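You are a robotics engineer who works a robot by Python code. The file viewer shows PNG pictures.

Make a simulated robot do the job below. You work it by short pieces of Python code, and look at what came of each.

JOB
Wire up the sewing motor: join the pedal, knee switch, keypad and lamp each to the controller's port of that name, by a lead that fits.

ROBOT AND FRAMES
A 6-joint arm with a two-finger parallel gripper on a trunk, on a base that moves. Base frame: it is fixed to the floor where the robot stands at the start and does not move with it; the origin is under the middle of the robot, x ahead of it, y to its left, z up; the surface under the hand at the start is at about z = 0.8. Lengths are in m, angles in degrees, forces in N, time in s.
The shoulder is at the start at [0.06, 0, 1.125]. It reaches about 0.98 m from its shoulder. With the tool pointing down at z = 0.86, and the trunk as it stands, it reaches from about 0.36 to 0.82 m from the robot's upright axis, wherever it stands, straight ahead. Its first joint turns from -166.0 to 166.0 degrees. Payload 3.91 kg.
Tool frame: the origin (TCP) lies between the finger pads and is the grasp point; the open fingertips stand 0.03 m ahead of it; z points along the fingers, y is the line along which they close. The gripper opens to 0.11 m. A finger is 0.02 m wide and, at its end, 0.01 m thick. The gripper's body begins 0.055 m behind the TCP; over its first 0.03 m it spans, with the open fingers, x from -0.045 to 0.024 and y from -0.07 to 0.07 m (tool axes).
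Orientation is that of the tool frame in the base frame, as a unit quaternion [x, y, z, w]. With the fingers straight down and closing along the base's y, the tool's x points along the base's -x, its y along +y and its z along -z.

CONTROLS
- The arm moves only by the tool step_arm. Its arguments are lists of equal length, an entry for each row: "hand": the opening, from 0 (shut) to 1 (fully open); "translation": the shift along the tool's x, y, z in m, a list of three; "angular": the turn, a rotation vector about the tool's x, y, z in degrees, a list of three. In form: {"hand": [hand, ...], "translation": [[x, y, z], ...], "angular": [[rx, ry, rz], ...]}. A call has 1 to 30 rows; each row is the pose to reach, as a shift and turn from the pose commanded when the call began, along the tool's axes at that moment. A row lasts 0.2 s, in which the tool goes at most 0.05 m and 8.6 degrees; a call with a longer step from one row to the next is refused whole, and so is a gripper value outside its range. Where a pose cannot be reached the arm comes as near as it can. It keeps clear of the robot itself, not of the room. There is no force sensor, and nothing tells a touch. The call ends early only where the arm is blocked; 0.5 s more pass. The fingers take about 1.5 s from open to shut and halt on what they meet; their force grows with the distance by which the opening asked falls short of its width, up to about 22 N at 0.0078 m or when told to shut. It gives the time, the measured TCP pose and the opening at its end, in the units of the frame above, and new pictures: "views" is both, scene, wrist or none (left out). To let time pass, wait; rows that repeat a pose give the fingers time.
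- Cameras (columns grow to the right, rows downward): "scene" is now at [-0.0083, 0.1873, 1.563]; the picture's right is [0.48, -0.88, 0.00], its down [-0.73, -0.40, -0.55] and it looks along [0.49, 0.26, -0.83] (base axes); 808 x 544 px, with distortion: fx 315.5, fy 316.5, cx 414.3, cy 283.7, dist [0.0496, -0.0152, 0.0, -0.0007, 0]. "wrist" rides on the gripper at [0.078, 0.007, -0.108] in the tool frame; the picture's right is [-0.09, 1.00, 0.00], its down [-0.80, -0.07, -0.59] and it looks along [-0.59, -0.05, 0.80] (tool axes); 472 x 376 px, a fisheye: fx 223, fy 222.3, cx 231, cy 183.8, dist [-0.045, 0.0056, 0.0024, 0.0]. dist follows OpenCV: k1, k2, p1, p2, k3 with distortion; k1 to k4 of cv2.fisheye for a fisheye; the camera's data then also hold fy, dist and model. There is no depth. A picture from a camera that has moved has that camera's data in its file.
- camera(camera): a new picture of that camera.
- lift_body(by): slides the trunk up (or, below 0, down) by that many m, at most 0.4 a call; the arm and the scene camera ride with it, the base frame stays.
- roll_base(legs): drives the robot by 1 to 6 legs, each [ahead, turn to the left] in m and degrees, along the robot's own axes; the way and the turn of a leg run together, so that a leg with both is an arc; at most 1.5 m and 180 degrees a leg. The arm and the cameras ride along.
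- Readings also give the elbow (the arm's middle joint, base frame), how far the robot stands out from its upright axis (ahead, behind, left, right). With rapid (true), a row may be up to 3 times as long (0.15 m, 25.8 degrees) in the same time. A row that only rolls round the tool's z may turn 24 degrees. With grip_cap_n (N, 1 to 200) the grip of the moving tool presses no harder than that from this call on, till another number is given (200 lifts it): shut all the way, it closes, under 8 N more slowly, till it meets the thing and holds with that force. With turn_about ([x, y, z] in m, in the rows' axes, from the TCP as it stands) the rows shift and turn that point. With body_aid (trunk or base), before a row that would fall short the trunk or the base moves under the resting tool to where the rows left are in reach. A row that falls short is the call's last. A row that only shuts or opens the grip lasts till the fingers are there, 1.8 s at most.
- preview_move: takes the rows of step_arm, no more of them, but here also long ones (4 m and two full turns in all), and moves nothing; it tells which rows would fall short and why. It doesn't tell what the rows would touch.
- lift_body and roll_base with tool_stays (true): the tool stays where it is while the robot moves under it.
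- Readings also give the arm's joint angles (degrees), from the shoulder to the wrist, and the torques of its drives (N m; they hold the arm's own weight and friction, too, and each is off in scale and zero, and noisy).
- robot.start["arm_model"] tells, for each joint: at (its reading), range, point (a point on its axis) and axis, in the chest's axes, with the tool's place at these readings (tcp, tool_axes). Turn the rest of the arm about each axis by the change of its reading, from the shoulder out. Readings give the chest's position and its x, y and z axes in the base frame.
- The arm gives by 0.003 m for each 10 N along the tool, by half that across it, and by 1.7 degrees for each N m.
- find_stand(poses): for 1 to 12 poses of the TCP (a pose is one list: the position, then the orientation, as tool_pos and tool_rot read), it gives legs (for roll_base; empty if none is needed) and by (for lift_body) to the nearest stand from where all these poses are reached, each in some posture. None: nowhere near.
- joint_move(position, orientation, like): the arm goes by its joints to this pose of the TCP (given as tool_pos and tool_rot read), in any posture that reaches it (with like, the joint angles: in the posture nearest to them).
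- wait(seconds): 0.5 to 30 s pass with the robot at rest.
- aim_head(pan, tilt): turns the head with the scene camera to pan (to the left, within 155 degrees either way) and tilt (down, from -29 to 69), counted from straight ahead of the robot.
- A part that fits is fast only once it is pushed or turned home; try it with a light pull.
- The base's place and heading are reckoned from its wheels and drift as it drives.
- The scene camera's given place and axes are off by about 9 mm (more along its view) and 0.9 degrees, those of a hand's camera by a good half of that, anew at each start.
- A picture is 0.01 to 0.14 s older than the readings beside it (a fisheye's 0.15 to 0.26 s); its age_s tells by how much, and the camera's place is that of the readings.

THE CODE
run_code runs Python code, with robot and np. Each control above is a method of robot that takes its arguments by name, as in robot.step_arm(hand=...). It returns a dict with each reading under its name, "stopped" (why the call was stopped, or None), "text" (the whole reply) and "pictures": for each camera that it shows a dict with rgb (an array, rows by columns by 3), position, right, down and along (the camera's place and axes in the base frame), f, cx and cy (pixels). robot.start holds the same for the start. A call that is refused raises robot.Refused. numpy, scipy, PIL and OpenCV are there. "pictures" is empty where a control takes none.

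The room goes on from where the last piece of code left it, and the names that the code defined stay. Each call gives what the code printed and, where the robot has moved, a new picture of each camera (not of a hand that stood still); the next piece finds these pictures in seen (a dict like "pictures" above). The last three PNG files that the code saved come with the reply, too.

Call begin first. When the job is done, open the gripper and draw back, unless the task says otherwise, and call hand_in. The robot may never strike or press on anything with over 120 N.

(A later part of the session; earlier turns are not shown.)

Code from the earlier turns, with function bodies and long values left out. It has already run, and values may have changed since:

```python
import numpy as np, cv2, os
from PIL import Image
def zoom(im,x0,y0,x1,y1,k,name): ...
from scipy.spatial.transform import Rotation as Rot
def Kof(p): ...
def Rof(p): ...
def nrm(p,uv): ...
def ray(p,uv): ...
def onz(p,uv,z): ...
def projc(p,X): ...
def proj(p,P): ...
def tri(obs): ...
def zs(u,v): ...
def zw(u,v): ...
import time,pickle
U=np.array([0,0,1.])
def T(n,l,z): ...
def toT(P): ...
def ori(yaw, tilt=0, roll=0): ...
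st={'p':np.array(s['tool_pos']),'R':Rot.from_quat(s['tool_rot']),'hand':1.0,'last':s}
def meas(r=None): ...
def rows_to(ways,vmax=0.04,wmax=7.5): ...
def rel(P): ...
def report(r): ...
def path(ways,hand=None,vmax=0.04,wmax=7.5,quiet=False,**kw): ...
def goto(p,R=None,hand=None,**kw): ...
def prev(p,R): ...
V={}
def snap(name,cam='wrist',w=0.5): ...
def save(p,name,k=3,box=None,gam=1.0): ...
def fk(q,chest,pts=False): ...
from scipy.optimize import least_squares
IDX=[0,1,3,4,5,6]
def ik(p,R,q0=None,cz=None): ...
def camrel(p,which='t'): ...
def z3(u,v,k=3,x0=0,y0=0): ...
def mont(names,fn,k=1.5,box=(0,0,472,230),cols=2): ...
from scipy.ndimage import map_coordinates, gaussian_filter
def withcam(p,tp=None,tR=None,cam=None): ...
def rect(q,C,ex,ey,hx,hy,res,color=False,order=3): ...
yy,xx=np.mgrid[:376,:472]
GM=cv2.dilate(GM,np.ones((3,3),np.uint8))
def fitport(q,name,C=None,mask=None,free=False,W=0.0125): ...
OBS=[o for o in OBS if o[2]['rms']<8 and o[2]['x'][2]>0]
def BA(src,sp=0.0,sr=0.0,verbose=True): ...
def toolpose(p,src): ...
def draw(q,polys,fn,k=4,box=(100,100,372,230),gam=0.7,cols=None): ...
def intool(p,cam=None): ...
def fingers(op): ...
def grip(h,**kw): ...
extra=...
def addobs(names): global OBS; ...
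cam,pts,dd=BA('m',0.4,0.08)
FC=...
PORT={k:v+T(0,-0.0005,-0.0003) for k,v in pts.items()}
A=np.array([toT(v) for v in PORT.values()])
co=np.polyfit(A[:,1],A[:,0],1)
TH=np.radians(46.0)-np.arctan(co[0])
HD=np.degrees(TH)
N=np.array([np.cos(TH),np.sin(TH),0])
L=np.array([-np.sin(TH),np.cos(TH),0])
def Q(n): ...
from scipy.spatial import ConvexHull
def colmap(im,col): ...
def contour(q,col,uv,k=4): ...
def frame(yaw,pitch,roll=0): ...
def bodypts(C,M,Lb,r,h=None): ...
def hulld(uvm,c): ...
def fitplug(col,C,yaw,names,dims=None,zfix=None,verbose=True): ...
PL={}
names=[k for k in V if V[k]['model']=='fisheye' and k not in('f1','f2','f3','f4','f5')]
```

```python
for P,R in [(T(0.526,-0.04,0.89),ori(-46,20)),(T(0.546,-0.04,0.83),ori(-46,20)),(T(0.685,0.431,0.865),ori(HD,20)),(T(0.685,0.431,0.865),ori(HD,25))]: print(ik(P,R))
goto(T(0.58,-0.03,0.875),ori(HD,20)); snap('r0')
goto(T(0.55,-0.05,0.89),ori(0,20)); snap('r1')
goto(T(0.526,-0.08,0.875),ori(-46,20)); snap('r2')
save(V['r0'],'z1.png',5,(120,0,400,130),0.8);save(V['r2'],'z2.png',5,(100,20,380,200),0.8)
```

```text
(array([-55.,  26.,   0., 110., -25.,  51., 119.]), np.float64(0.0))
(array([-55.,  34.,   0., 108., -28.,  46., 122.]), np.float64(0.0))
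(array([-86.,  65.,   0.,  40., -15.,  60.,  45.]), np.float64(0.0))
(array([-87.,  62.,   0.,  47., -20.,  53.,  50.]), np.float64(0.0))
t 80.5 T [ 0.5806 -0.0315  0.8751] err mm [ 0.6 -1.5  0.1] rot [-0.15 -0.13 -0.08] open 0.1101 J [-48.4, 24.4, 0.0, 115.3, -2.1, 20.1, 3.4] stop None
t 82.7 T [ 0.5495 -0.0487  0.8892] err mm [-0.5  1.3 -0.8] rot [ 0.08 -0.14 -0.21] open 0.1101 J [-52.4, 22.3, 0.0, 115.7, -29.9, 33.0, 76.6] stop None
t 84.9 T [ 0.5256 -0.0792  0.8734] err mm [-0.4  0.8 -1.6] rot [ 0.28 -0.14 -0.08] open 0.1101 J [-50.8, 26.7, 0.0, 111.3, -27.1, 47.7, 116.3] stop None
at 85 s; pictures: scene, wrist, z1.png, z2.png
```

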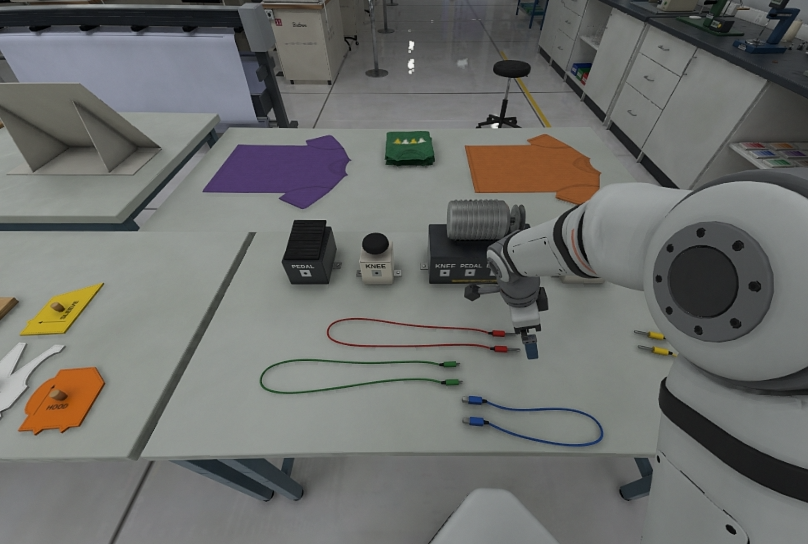

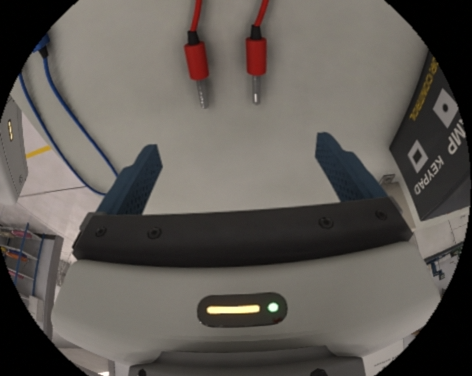

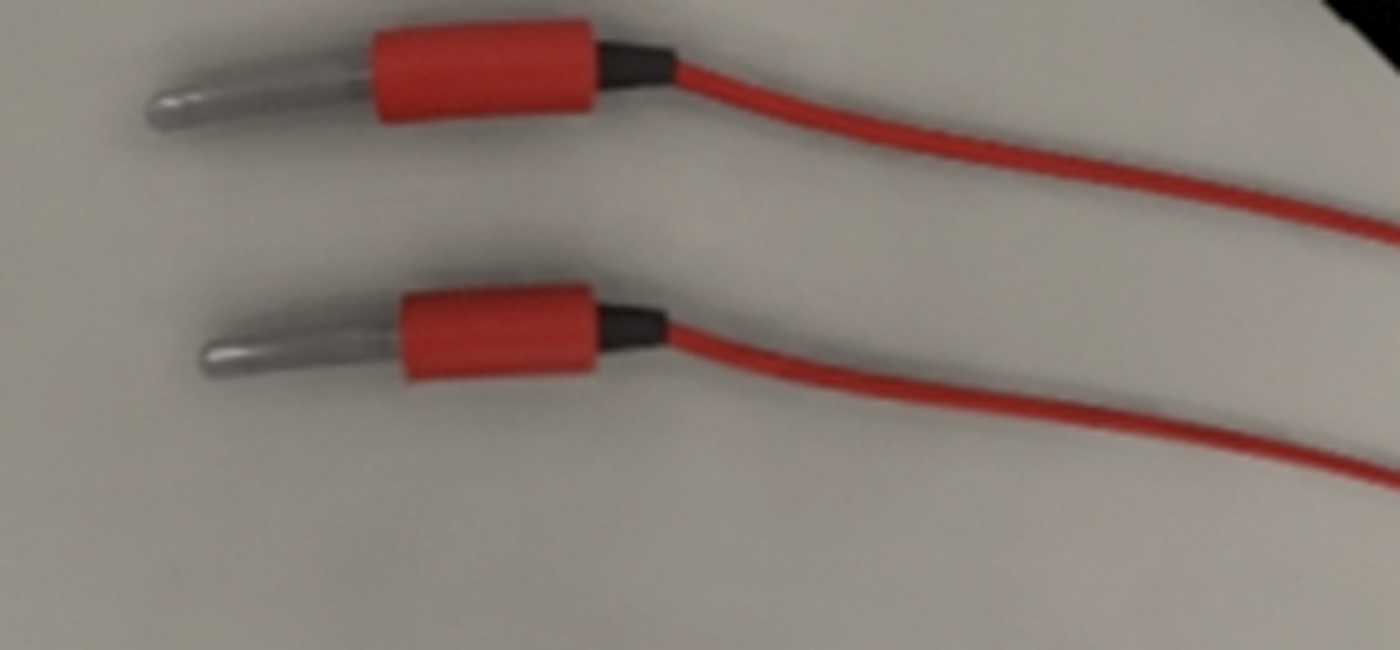

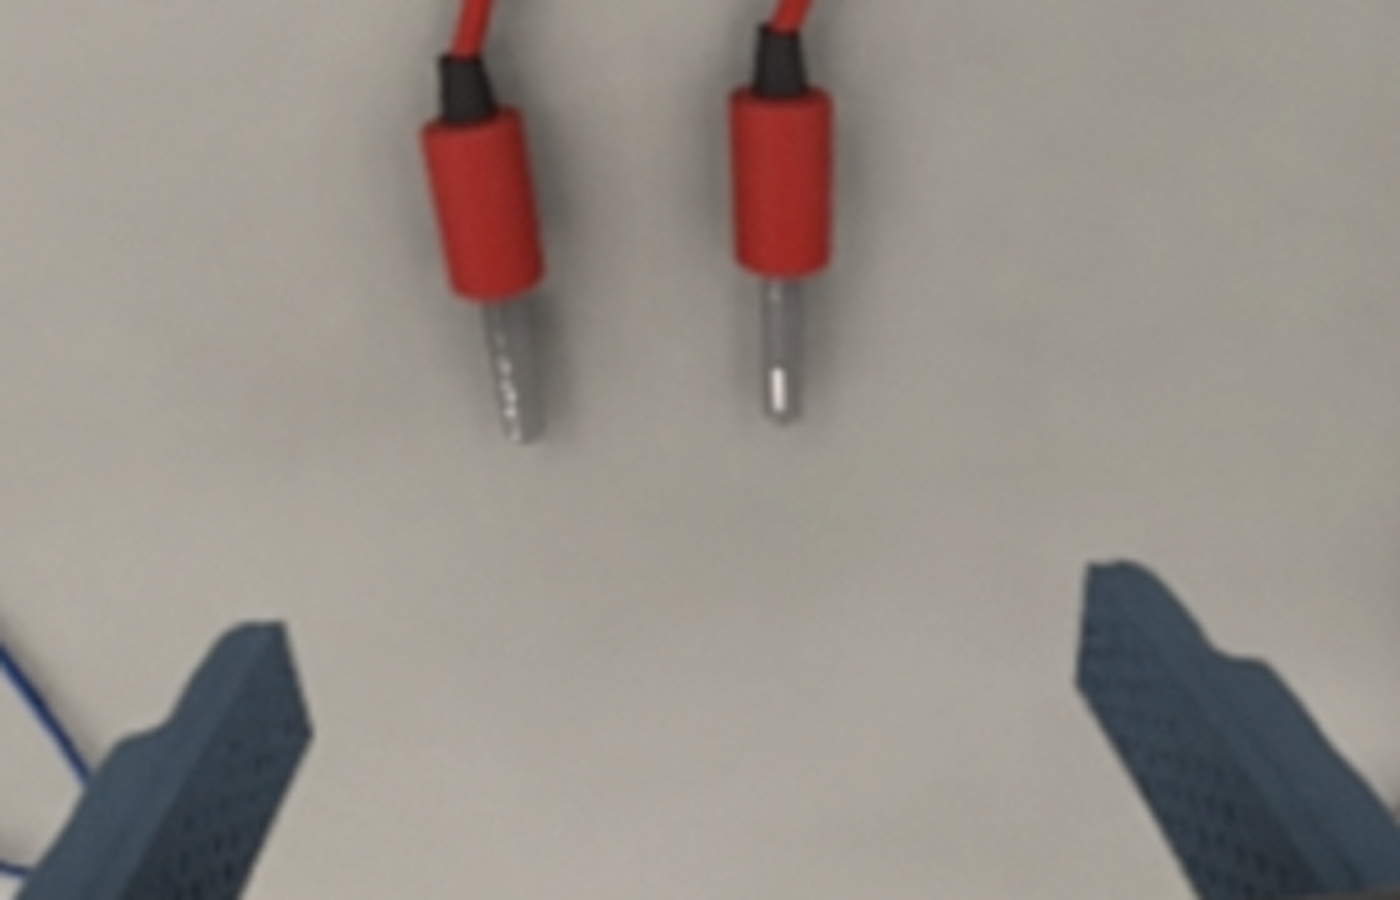

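```python
AA=np.linspace(0,2*np.pi,24,endpoint=False)
def ring(x,r): return np.c_[np.full(24,x),r*np.cos(AA),r*np.sin(AA)]
def rbox(x,w,h,c=0.0):
    return np.array([[x,sy*(w-a),sz*(h-b)] for sy in(1,-1) for sz in(1,-1) for a,b in((0,c),(c*.3,c*.3),(c,0))])
# dims (mm): body length, body radius/halfwidth, pin length, boot length, body half height ; origin: body centre, x toward tip
DIM={'r':[26,7,30,10,7],'y':[26,7,30,10,7],'g':[26,5.7,9.5,10,5.7],'b':[28,7.5,14,10,6]}
def parts(col,d):
    Lb,r,Lp,Lt,h=d
    boot=np.vstack([ring(-Lb/2,3.4),ring(-Lb/2-Lt,2.6)])
    if col=='b':
        body=np.vstack([rbox(-Lb/2,r-.7,h-.7,1),rbox(-Lb/2+.8,r,h,1.2),rbox(Lb/2-.8,r,h,1.2),rbox(Lb/2,r-.7,h-.7,1)])
        pin=np.vstack([rbox(Lb/2,5.9,4.0),rbox(Lb/2+Lp-3,5.9,4.0),rbox(Lb/2+Lp,3.9,2.0)])
    else:
        rp=2.75 if col=='g' else 3.175
        body=np.vstack([ring(-Lb/2,r-.4),ring(-Lb/2+.5,r),ring(Lb/2-.5,r),ring(Lb/2,r-.4)])
        pin=np.vstack([ring(Lb/2,rp),ring(Lb/2+Lp-2.5,rp),ring(Lb/2+Lp,rp-1.6)])
    return [body*1e-3,boot*1e-3,pin*1e-3]
def hulls(q,col,d,C,M):
    out=[]
    for P in parts(col,d):
        uv=proj(q,P@M.T+C);H=ConvexHull(uv);out.append((uv[H.vertices],H.equations))
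    return out
def sd(E,c): return (c@E[:,:2].T+E[:,2]).max(1)
def edges(q,col,d,C,M,rng=2.5,mask=None):
    im=q['rgb'].astype(float);dark=np.minimum(im.min(2),255) if col=='y' else im.mean(2)
    HS=hulls(q,col,d,C,M);out=[];mask=q.get('mask',GM) if mask is None else mask
    for j,(vs,E) in enumerate(HS):
        vs=np.vstack([vs,vs[:1]]);seg=np.linalg.norm(np.diff(vs,axis=0),axis=1);cs=np.r_[0,np.cumsum(seg)]
        t=np.arange(0,cs[-1],1.2);P=np.c_[np.interp(t,cs,vs[:,0]),np.interp(t,cs,vs[:,1])]
        nn=E[np.argmax(P@E[:,:2].T+E[:,2],1),:2]
        k=(P[:,0]>4)&(P[:,0]<467)&(P[:,1]>3)&(P[:,1]<370)
        for i,(v2,E2) in enumerate(HS):
            if i!=j: k&=sd(E2,P)>(1.0 if j==0 else 2.0)
        P,nn=P[k],nn[k]
        if len(P)==0: out.append((P,np.zeros(0)));continue
        k=mask[np.round(P[:,1]+nn[:,1]).astype(int),np.round(P[:,0]+nn[:,0]).astype(int)]==0;P,nn=P[k],nn[k]
        o=np.arange(-rng-.5,rng+.51,.25);S=P[:,None]+nn[:,None]*o[None,:,None]
        I=map_coordinates(dark if j==0 else im.mean(2),[S[...,1],S[...,0]],order=3,mode='nearest')
        G=I[:,4:]-I[:,:-4];oo=o[2:-2];G=G*np.exp(-oo**2/(2*(rng*1.2)**2))**0
        i=G.argmax(1);k=(i>0)&(i<len(oo)-1)&(G.max(1)>(3 if j==2 else 7));ii=np.clip(i,1,len(oo)-2);ar=np.arange(len(P))
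        g0,g1,g2=G[ar,ii-1],G[ar,ii],G[ar,ii+1];off=oo[ii]+.25*.5*(g0-g2)/np.minimum(g0-2*g1+g2,-1e-6)
        out.append(((P+nn*off[:,None])[k],np.clip(g1[k]/15,0.2,1)))
    return out
def fit2(pl,names,freed=False,zprior=None,pprior=(0,5),its=(3.5,2.5,1.5,1.5),verbose=True,maxd=0.2):
    col=pl['col'];C=pl['C'];d0=np.array(DIM[col],float);qs=[]
    for n in names:
        q=Q(n);uv=proj(q,C)[0]
        if 30<uv[0]<442 and 8<uv[1]<205 and np.linalg.norm(C-q['position'])<maxd and not q.get('mask',GM)[int(uv[1]),int(uv[0])]: qs.append((n,q))
    x=np.r_[0,0,0,pl['yaw'],pl['pitch'],pl.get('roll',0),d0,np.zeros(3*len(qs))]
    def un(x,i): return col,x[6:11],C+(x[:3]+x[11+3*i:14+3*i])*1e-3,frame(*x[3:6])
    for rng in its:
        ED=[edges(q,*un(x,i),rng) for i,(n,q) in enumerate(qs)]
        def f(x):
            res=[]
            for i,(n,q) in enumerate(qs):
                for (vs,E),(P,w) in zip(hulls(q,*un(x,i)),ED[i]):
                    if len(P): res.append(sd(E,P)*w/0.35)
            res+=[x[11:]/0.25,[(x[4]-pprior[0])/pprior[1],x[5]/(3 if col=='b' else .01)],(x[6:11]-d0)/(5 if freed else 0.01)]
            if zprior: res.append([(C[2]+x[2]*1e-3-zprior[0])/zprior[1]])
            return np.concatenate(res)
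        o=least_squares(f,x,loss='soft_l1',max_nfev=12,diff_step=None,x_scale=1.0);x=o.x
    out=dict(col=col,C=C+x[:3]*1e-3,yaw=x[3],pitch=x[4],roll=x[5],dims=x[6:11],views=[(n,q,un(x,i)[2]) for i,(n,q) in enumerate(qs)])
    if verbose: print(col,toT(out['C']),'ypr',x[3:6].round(1),'dims',x[6:11].round(2),'rms',np.sqrt(np.mean(o.fun**2)).round(2),[n for n,q in qs],'shift',np.abs(x[11:]).max().round(1))
    return out
def overlay(q,col,d,C,M,k=6,h=45,gam=0.75,ctr=None,extra=()):
    uv=proj(q,C+M[:,0]*0.008)[0] if ctr is None else ctr
    im=cv2.copyMakeBorder(q['rgb'],h,h,h,h,cv2.BORDER_CONSTANT);u,v=int(uv[0]),int(uv[1])
    im=cv2.resize(im[v:v+2*h,u:u+2*h],None,fx=k,fy=k,interpolation=cv2.INTER_CUBIC);im=(255*(im/255.)**gam).astype(np.uint8).copy()
    for vs in [a for a,b in hulls(q,col,d,C,M)]+list(extra):
        cv2.polylines(im,[np.round(((vs-[u-h,v-h]+.5)*k-.5)*16).astype(np.int32)],True,(0,255,255),1,cv2.LINE_AA,4)
    return im
def tile(ims,fn,cols=3):
    ims=list(ims)
    while len(ims)%cols: ims.append(ims[0]*0)
    Image.fromarray(np.vstack([np.hstack(ims[i:i+cols]) for i in range(0,len(ims),cols)])).save(fn)
def showfit(pl,fn,n=6): tile([overlay(q,pl['col'],pl['dims'],C,frame(pl['yaw'],pl['pitch'],pl['roll']),k=5) for _,q,C in pl['views'][-n:]],fn)
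t0=time.time()
nm=['a1','a13','a16','a17','a18','c3','c4','r0','r1','r2']
PL['r1']['pitch']=0
PL['r1']=fit2(PL['r1'],nm,freed=True);PL['r2']=fit2(PL['r2'],nm,freed=True)
showfit(PL['r1'],'z1.png');showfit(PL['r2'],'z2.png');print(time.time()-t0)
```

```text
r [ 0.5455 -0.0384  0.8096] ypr [-46.6   0.1  -0. ] dims [25.36  6.69 29.42  9.77  7.  ] rms 0.58 ['a1', 'a13', 'a16', 'a18', 'c3', 'c4', 'r0', 'r1', 'r2'] shift 0.6
r [ 0.5061 -0.036   0.8098] ypr [-46.7   0.1  -0. ] dims [25.34  6.7  29.4   9.88  7.  ] rms 0.63 ['a13', 'a18', 'c3', 'r0', 'r1', 'r2'] shift 0.8
10.483317613601685
at 85 s; pictures: z1.png, z2.png
```

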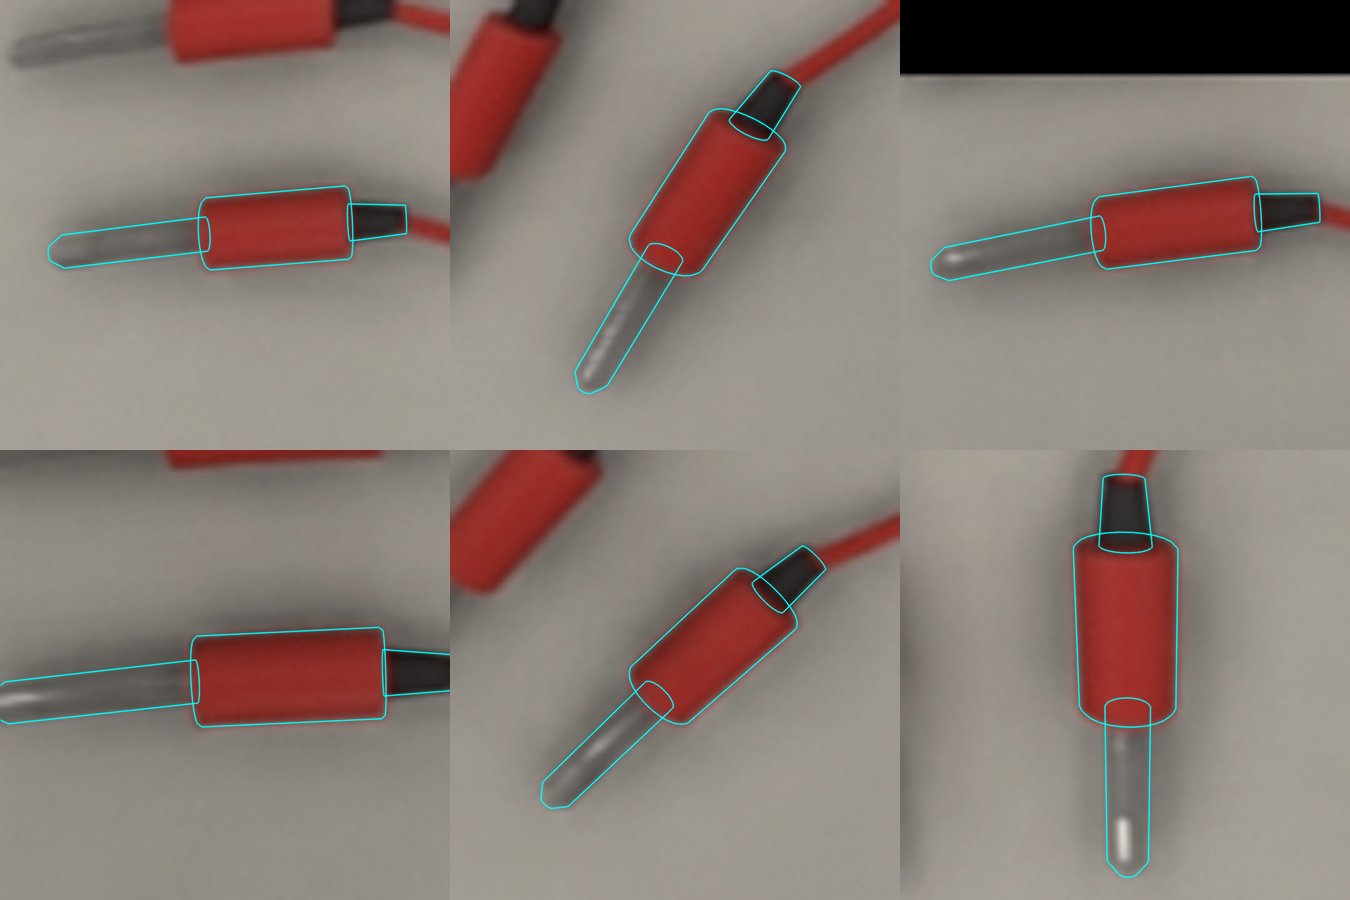

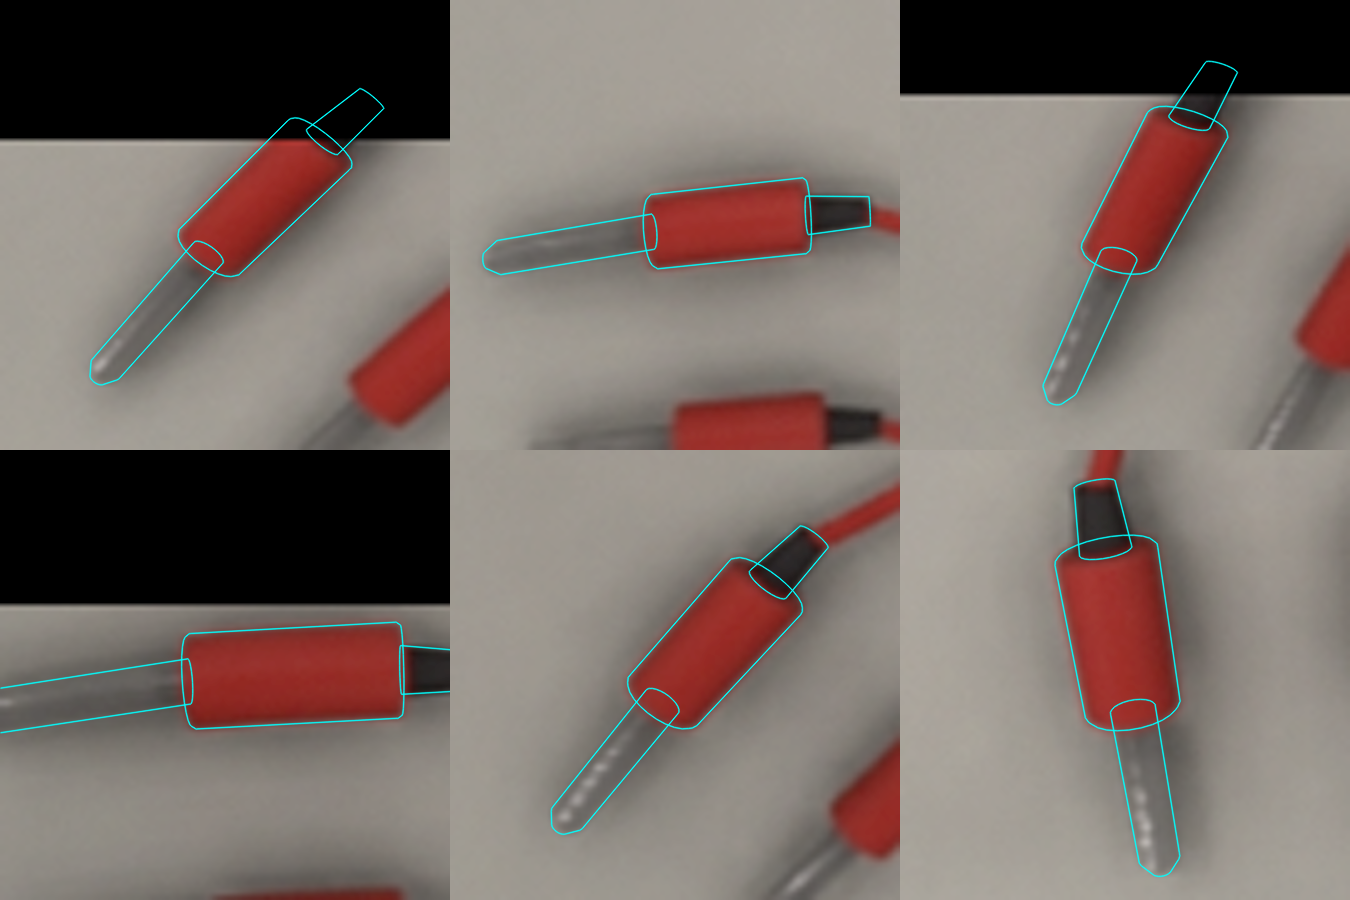

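```python
DIM['r']=[25.35,6.7,29.4,9.8,7];DIM['y']=list(DIM['r'])
ZT=0.8027
BM=np.zeros((376,472),np.uint8);cv2.fillPoly(BM,[(np.array([(200,760),(260,636),(700,632),(1180,588),(1260,720),(1416,1128),(0,1128)])/3).astype(np.int32)],1);BM[np.hypot(xx-235.5,yy-187.5)>238]=1
def gmask(op):
    m=BM.copy();q=intool(V['f0'])
    for sg in(-1,1):
        for th,z1 in((.0095,.029),(.0150,.011)):
            P=np.array([[x,sg*(op/2+y),z] for x in(-.0095,.0095) for y in(0.0003,th) for z in(-.03,0,z1)])
            uv=proj(q,P);cv2.fillConvexPoly(m,np.round(uv[ConvexHull(uv).vertices]*16).astype(np.int32),1,8,4)
    return m
_snap=snap
def snap(name,cam='wrist',w=0.5):
    p=_snap(name,cam,w)
    if cam=='wrist': p['mask']=gmask(p['open']); p['tq']=np.array(st['last']['joint torques'])
    return p
def now(name='tmp'):
    p=snap(name); return toolpose(p,'m')
def settle(P,R,tol=0.0006,n=3,gain=0.9,name='tmp'):
    for i in range(n+1):
        a,Ra=now(name);e=P-a;er=(R*Ra.inv()).as_rotvec()
        print('   settle err mm',toT(e*1e3).round(1),'deg',toT(np.degrees(er)).round(2),'cmd-target',toT((st['p']-P)*1e3).round(1))
        if np.linalg.norm(e)<tol or i==n: break
        goto(st['p']+gain*e,st['R'],quiet=True)
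def grasppose(pl,tilt,clear=0.001,back=0.0035):
    t=np.radians(tilt);d=frame(pl['yaw'],0)[:,0]
    P=pl['C']+d*(pl['dims'][0]/2e3-back-(0.03*np.sin(t)+0.01*np.cos(t)))
    P[2]=ZT+clear+0.03*np.cos(t)+0.01*np.sin(t)
    return P,ori(pl['yaw'],tilt)
GP,GR=grasppose(PL['r1'],22)
goto(GP+U*0.035,GR,hand=0.032/0.11);grip(0.032/0.11)
goto(GP+U*0.016,GR)
settle(GP+U*0.016,GR,name='r3')
pl=fit2(PL['r1'],['r0','r1','r2','r3']);showfit(pl,'z1.png')
im=V['r3']['rgb'].copy();im[V['r3']['mask']>0,0]=120;save({'rgb':im},'z2.png',4,(130,90,340,230))
```

```text
t 86.4 T [ 0.5459 -0.0258  0.8714] err mm [-0.2  1.3  1.1] rot [-0.28 -0.17 -0.02] open 0.0486 J [-57.4, 30.4, 0.0, 105.9, -27.5, 52.6, 122.7] stop None
t 87.3 T [ 0.5461 -0.0242  0.853 ] err mm [-0.   2.8  1.7] rot [-0.24 -0.28  0.  ] open 0.0315 J [-57.4, 32.0, 0.0, 106.6, -28.4, 50.5, 124.1] stop None
   settle err mm [-0.6 -2.1 -1.8] deg [ 0.12  0.2  -0.04] cmd-target [0. 0. 0.]
   settle err mm [-0.1  1.3  0.6] deg [0.18 0.2  0.03] cmd-target [-0.5 -1.9 -1.6]
   settle err mm [-0.4 -0.7  0. ] deg [0.14 0.23 0.03] cmd-target [-0.6 -0.7 -1. ]
   settle err mm [-0.4 -0.6 -0. ] deg [0.14 0.24 0.03] cmd-target [-1.  -1.3 -1. ]
r [ 0.5456 -0.0384  0.8096] ypr [-46.7   0.4  -0. ] dims [25.35  6.7  29.4   9.8   7.  ] rms 0.68 ['r0', 'r1', 'r2', 'r3'] shift 0.9
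at 91 s; pictures: scene, wrist, z1.png, z2.png
```

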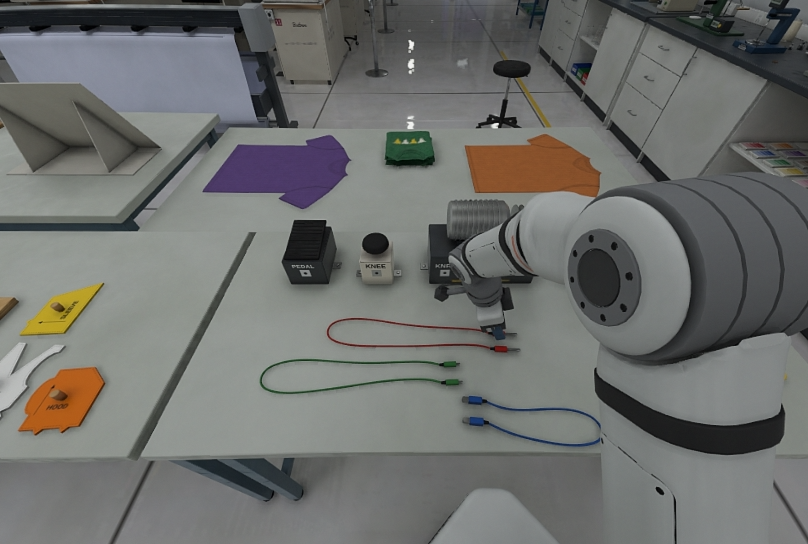

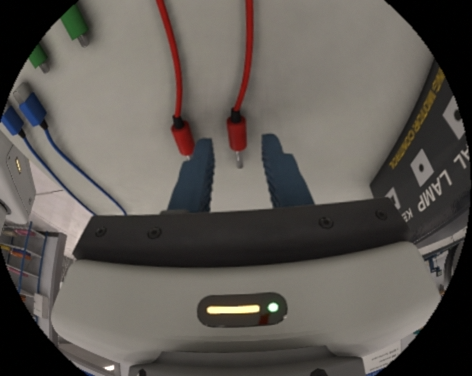

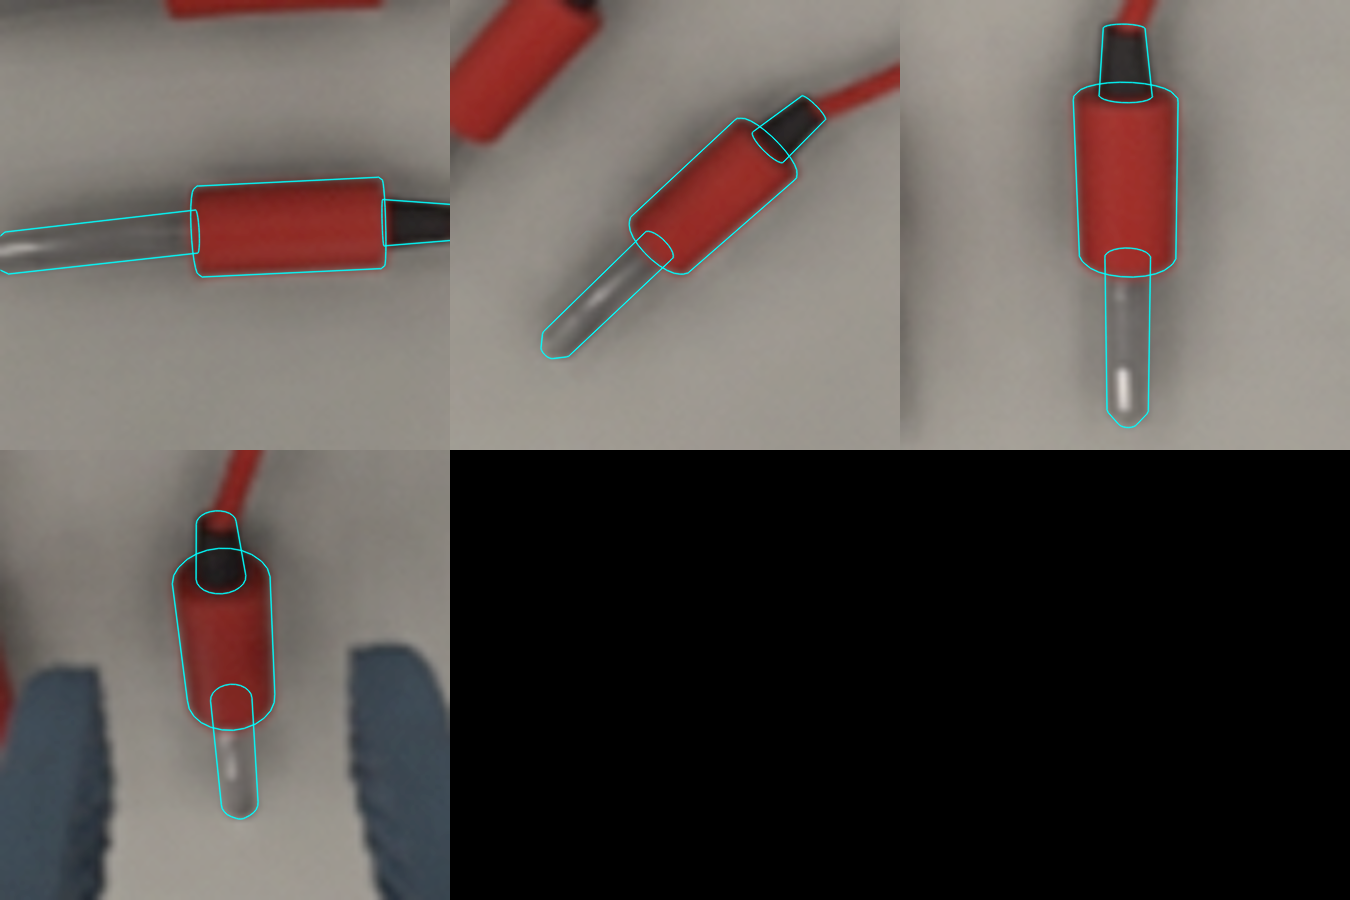

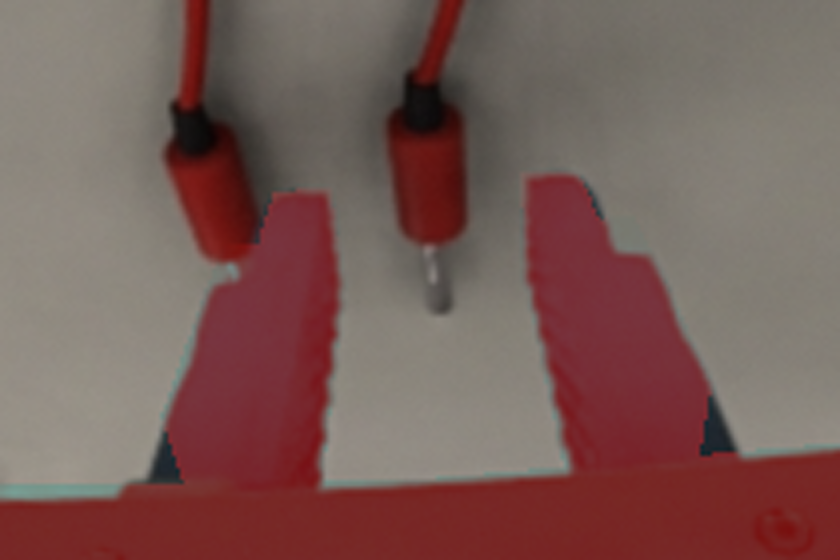

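```python
def fithand(name,col,C,ypr,sC=(1,1,1),sA=(2,2,2),its=(2.5,1.5,1.5),verbose=True,M0=None):
    # plug pose in the tool frame: C, M0 is the prior
    q=intool(V[name]);d=np.array(DIM[col],float);M0=ypr
    x=np.zeros(6)
    def un(x): return col,d,C+M0@x[:3]*1e-3,M0@frame(*x[3:6])
    for rng in its:
        ED=edges(q,*un(x),rng)
        def f(x):
            res=[sd(E,P)*w/0.35 for (vs,E),(P,w) in zip(hulls(q,*un(x)),ED) if len(P)]
            return np.concatenate(res+[x[:3]/sC,x[3:]/np.array([sA[0],sA[1],sA[2] if col=='b' else 0.01])])
        o=least_squares(f,x,loss='soft_l1',max_nfev=15);x=o.x
    _,_,Cn,Mn=un(x)
    if verbose: print('inhand',name,'C',(Cn*1e3).round(1),'axis yaw',np.degrees(np.arcsin(Mn[1,0])).round(1),'tilt',np.degrees(np.arctan2(Mn[2,0],-Mn[0,0])).round(1),'delta',x.round(2),'n',[len(e[0]) for e in ED],'rms',np.sqrt(np.mean(o.fun**2)).round(2))
    return Cn,Mn
def w2tool(pl,name):
    a,Ra=toolpose(V[name],'m');return Ra.inv().apply(pl['C']-a),Ra.inv().as_matrix()@frame(pl['yaw'],pl['pitch'],pl.get('roll',0))
def handim(name,col,C,M,k=8,h=34): return overlay(intool(V[name]),col,DIM[col],C,M,k=k,h=h)
PL['r1']['pitch']=0
print(V['r3']['tq'])
goto(st['p']-U*0.016,vmax=0.008);snap('r4');print(V['r4']['tq'],toT(toolpose(V['r4'],'m')[0]-GP)*1e3)
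Ch,Mh=w2tool(PL['r1'],'r4');print(Ch*1e3)
Ch,Mh=fithand('r4','r',Ch,Mh,(.5,.5,.5),(.5,.3,.3))
tile([handim('r4','r',Ch,Mh)],'z1.png',1)
```

```text
[  0.63 -19.45  -0.15  -6.18  -0.29   0.25   0.1 ]
t 91.6 T [ 0.545  -0.0268  0.8337] err mm [-0.2  1.5 -0.5] rot [-0.17 -0.14 -0.03] open 0.0315 J [-57.3, 33.8, 0.0, 107.2, -29.3, 48.4, 125.4] stop None
[  0.62 -19.92  -0.16  -6.03  -0.3    0.3    0.11] [-1.4979  0.4701 -0.904 ]
[-1.5112  1.4246 27.3631]
inhand r4 C [-0.8  1.6 28.6] axis yaw -0.1 tilt 21.9 delta [-0.19  0.13 -1.41 -0.08  0.24  0.  ] n [66, 11, 29] rms 0.71
at 92 s; pictures: scene, wrist, z1.png
```

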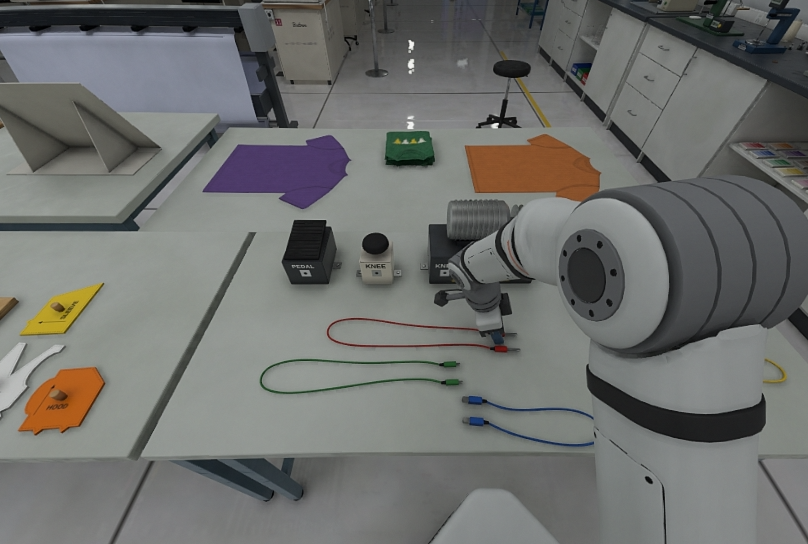

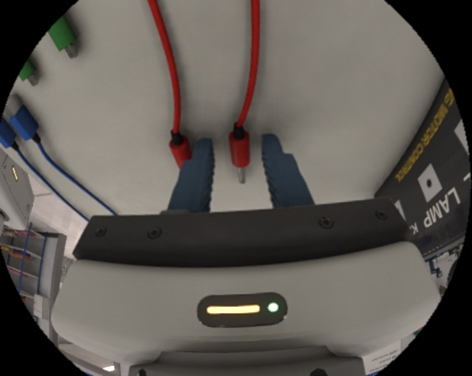

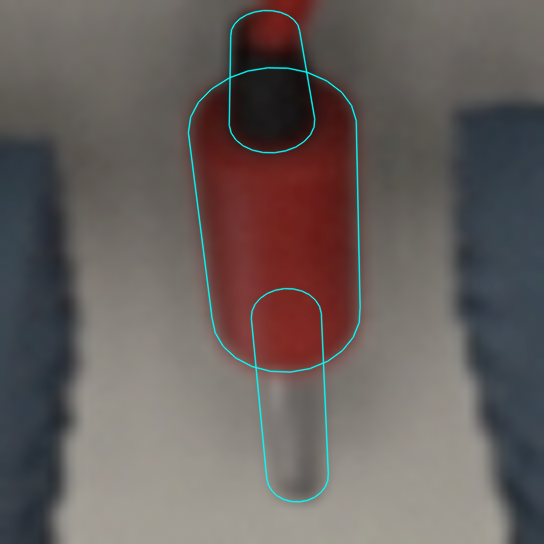

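```python
def jac(q,ch):
    p0,R0=fk(q,ch);J=np.zeros((6,6))
    for k,i in enumerate(IDX):
        q2=np.array(q,float);q2[i]+=0.01;p,R=fk(q2,ch);J[:3,k]=(p-p0)/np.radians(.01);J[3:,k]=(R*R0.inv()).as_rotvec()/np.radians(.01)
    return J
def torq(n=4):
    return np.mean([robot.wait(seconds=0.5)['joint torques'] for i in range(n)],0)
def force(dt,at=(0,0,0.028)):
    # force that the tool puts on the room at a point of the tool, from a change of the torques
    r=st['last'];J=jac(r['joint angles'],np.array(r['chest position']));a=st['R'].apply(at)
    Jp=J[:3]+np.cross(J[3:].T,a).T;w=1/np.array([.3,.5,.3,.08,.08,.05])
    return toT(np.linalg.lstsq(Jp.T*w[:,None],dt[IDX]*w,rcond=None)[0])
goto(st['p']+st['R'].apply([0,0.0014,0]),quiet=True)
t0=torq()
for i in range(5):
    goto(st['p']-U*0.0007,quiet=True);tq=torq(3);snap('r5')
    print(i,'cmd z',st['p'][2].round(4),'meas',(toT(toolpose(V['r5'],'m')[0]-GP)*1e3).round(1),(tq-t0).round(2),'F',force(tq-t0).round(1))
    Ch,Mh=fithand('r5','r',Ch,Mh,(1.5,1.5,1.5),(.3,.1,.3))
    if force(tq-t0)[2]<-2.5: break
```

```text
0 cmd z 0.8335 meas [-0.1  1.  -1.9] [-0.04 -0.15  0.01 -0.14 -0.    0.02 -0.01] F [-0.   0.1  0.4]
inhand r5 C [-2.3  0.4 30.6] axis yaw 2.8 tilt 21.9 delta [ 2.1  -1.19 -1.34  2.81 -0.01 -0.  ] n [14, 9, 13] rms 1.78
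1 cmd z 0.8328 meas [-0.1  1.  -1.9] [-0.01 -0.06 -0.06 -0.07  0.    0.01 -0.01] F [-0.   0.   0.2]
inhand r5 C [-1.5 -0.6 27.4] axis yaw -0.2 tilt 21.9 delta [-1.98 -0.85  2.74 -2.99  0.02 -0.  ] n [66, 9, 29] rms 1.13
2 cmd z 0.8321 meas [-0.1  1.  -1.9] [-0.03 -0.08 -0.08 -0.11  0.    0.02 -0.  ] F [-0.   0.1  0.3]
inhand r5 C [-1.4 -0.6 27.2] axis yaw -0.2 tilt 21.9 delta [-0.15 -0.01  0.16 -0.01  0.02  0.  ] n [64, 10, 29] rms 0.66
3 cmd z 0.8314 meas [ 0.6 -0.2 -3.7] [-0.01 -0.03 -0.04 -0.1   0.    0.01 -0.  ] F [-0.   0.   0.2]
inhand r5 C [-1.8 -0.7 25.9] axis yaw -0.3 tilt 21.9 delta [-0.16 -0.1   1.34 -0.03 -0.01 -0.  ] n [66, 9, 29] rms 0.71
4 cmd z 0.8307 meas [ 0.8 -0.2 -3.8] [-0.21  1.21 -0.04  0.35  0.16 -0.22  0.01] F [ 0.3  0.4 -2.4]
inhand r5 C [-1.7 -0.7 25.6] axis yaw -0.3 tilt 21.9 delta [-0.14 -0.03  0.22  0.01  0.01  0.  ] n [67, 9, 30] rms 0.62
at 107 s; pictures: scene, wrist
```

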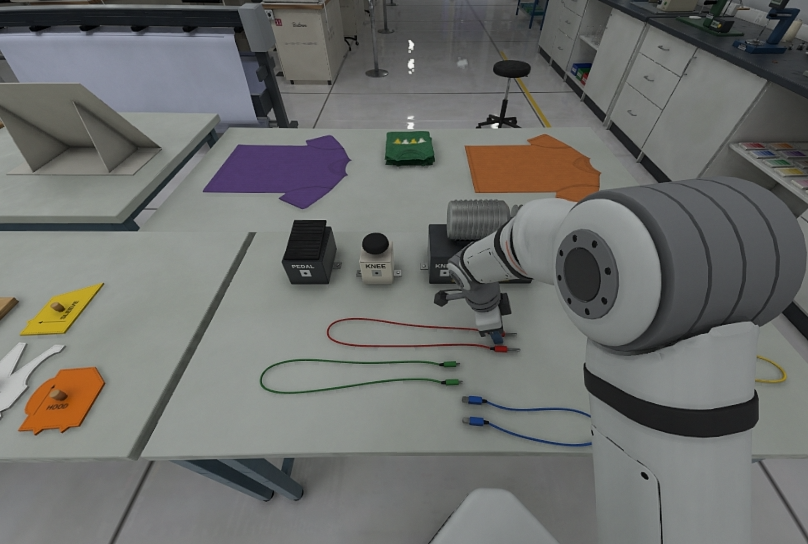

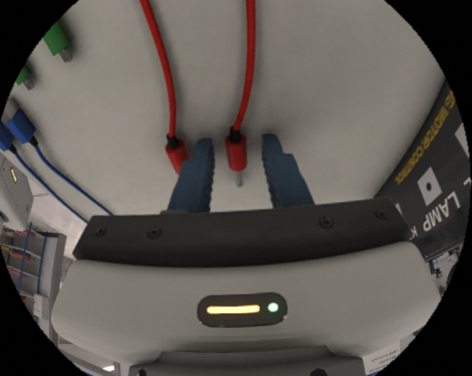

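```python
goto(st['p']+U*0.0008,quiet=True);tq=torq(2);print(force(tq-t0))
grip(0.018/0.11);grip(0.0);p=snap('r6');print(p['open'],force(torq(2)-t0))
C1,M1=fithand('r6','r',Ch*[1,0,1],Mh,(1,1,.5),(2,2,2))
goto(st['p']+U*0.04,vmax=0.01);p=snap('r7');print(p['open'])
C2,M2=fithand('r7','r',C1,M1,(.5,.5,.3),(2,2,2))
tile([handim('r5','r',Ch,Mh,7),handim('r6','r',C1,M1,7),handim('r7','r',C2,M2,7)],'z1.png')
```

```text
[ 0.1312  0.1455 -0.5048]
0.0128 [ 0.0995  0.0017 -0.365 ]
inhand r6 C [-1.1 -0.2 25.5] axis yaw -0.7 tilt 21.9 delta [-0.6  -0.2  -0.09 -0.44 -0.01 -0.  ] n [15, 10, 17] rms 0.88
t 112.3 T [ 0.5465 -0.0269  0.872 ] err mm [-0.   1.5  0.5] rot [-0.17 -0.14 -0.03] open 0.0128 J [-57.2, 30.4, 0.0, 105.7, -27.4, 52.8, 122.3] stop None
0.0128
inhand r7 C [-1.2  0.  25.5] axis yaw 0.0 tilt 22.1 delta [ 0.14  0.21  0.    0.71 -0.27 -0.  ] n [15, 11, 29] rms 0.93
at 113 s; pictures: scene, wrist, z1.png
```

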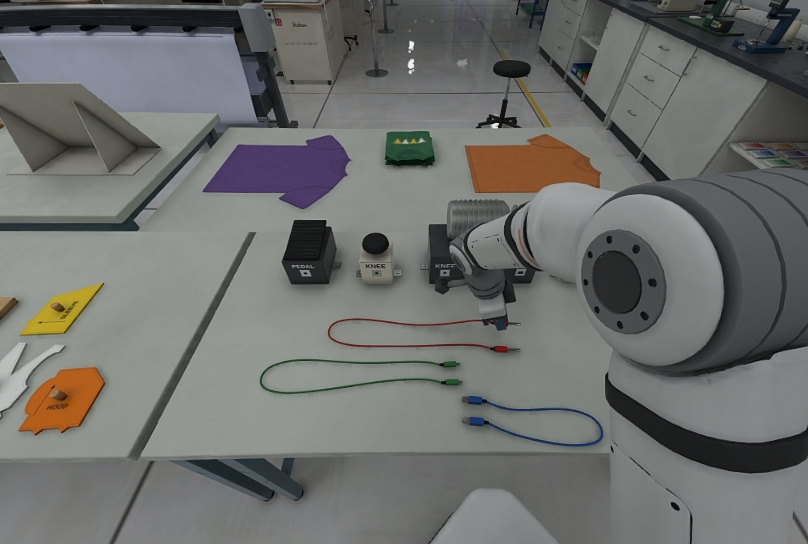

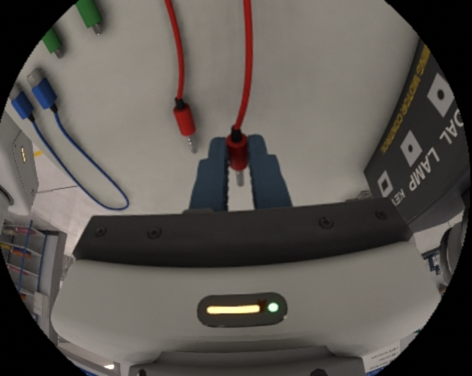

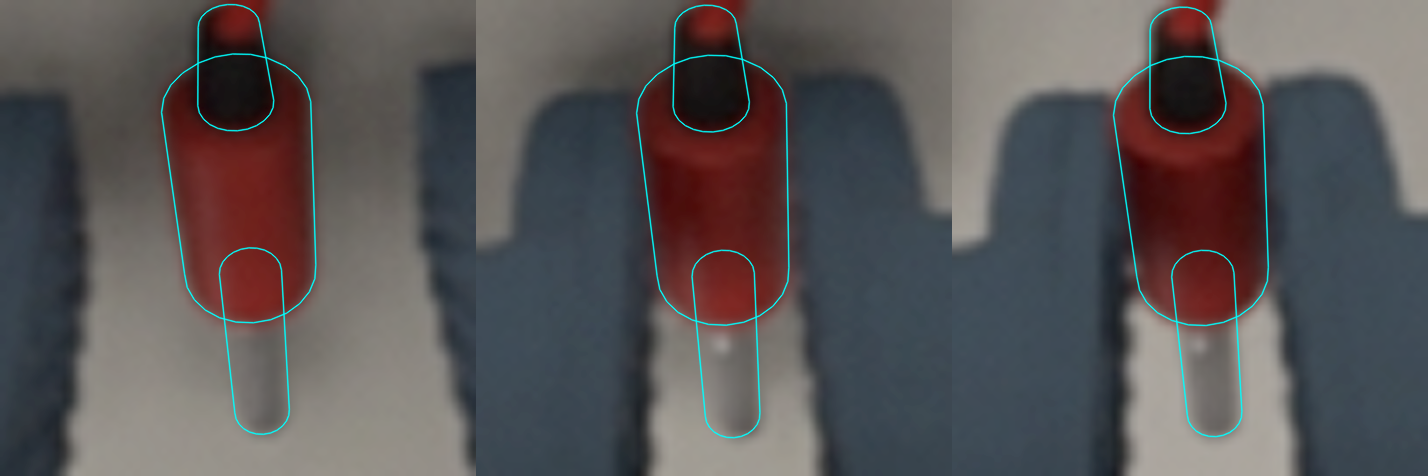

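```python
H=dict(col='r',C=C2,M=M2)
def tiplen(col): d=DIM[col];return (d[0]/2+d[2]+0.3)*1e-3
def portpose(pn,gap,off=(0,0),H_=None):
    # tool pose that puts the plug's tip 'gap' before the port's face, on its axis
    h=H_ or H;Rt=Rot.from_matrix(frame(HD,0)@h['M'].T)
    tip=h['C']+h['M'][:,0]*tiplen(h['col'])
    return PORT[pn]-N*gap+L*off[0]+U*off[1]-Rt.apply(tip),Rt
P,R=portpose('P',0.03);print(toT(P),ik(P,R,[-80,50,0,60,-20,50,50]))
path([(T(0.56,0.03,0.93),ori(-20,22)),(T(0.59,0.16,0.93),ori(30,22)),(T(0.60,0.30,0.91),R),(T(0.61,0.42,0.885),R),(P,R)],vmax=0.025,wmax=5)
p=snap('r8');C3,M3=fithand('r8','r',H['C'],H['M'],(.5,.5,.3),(2,2,2))
save(p,'z1.png',6,(150,110,330,225),0.7)
```

```text
[0.6192 0.4311 0.8685] (array([-90.,  53.,   0.,  64., -20.,  49.,  55.]), np.float64(0.0))
t 118.9 T [0.6179 0.4318 0.8696] err mm [-1.3  0.7  1.1] rot [0.06 0.15 0.04] open 0.0128 J [-90.2, 52.8, 0.0, 63.3, -19.6, 49.0, 54.5] stop None
inhand r8 C [-1.5  0.  25.5] axis yaw -0.8 tilt 19.4 delta [ 0.23  0.    0.1  -0.83  2.75 -0.  ] n [6, 13, 0] rms 0.76
at 119 s; pictures: scene, wrist, z1.png
```

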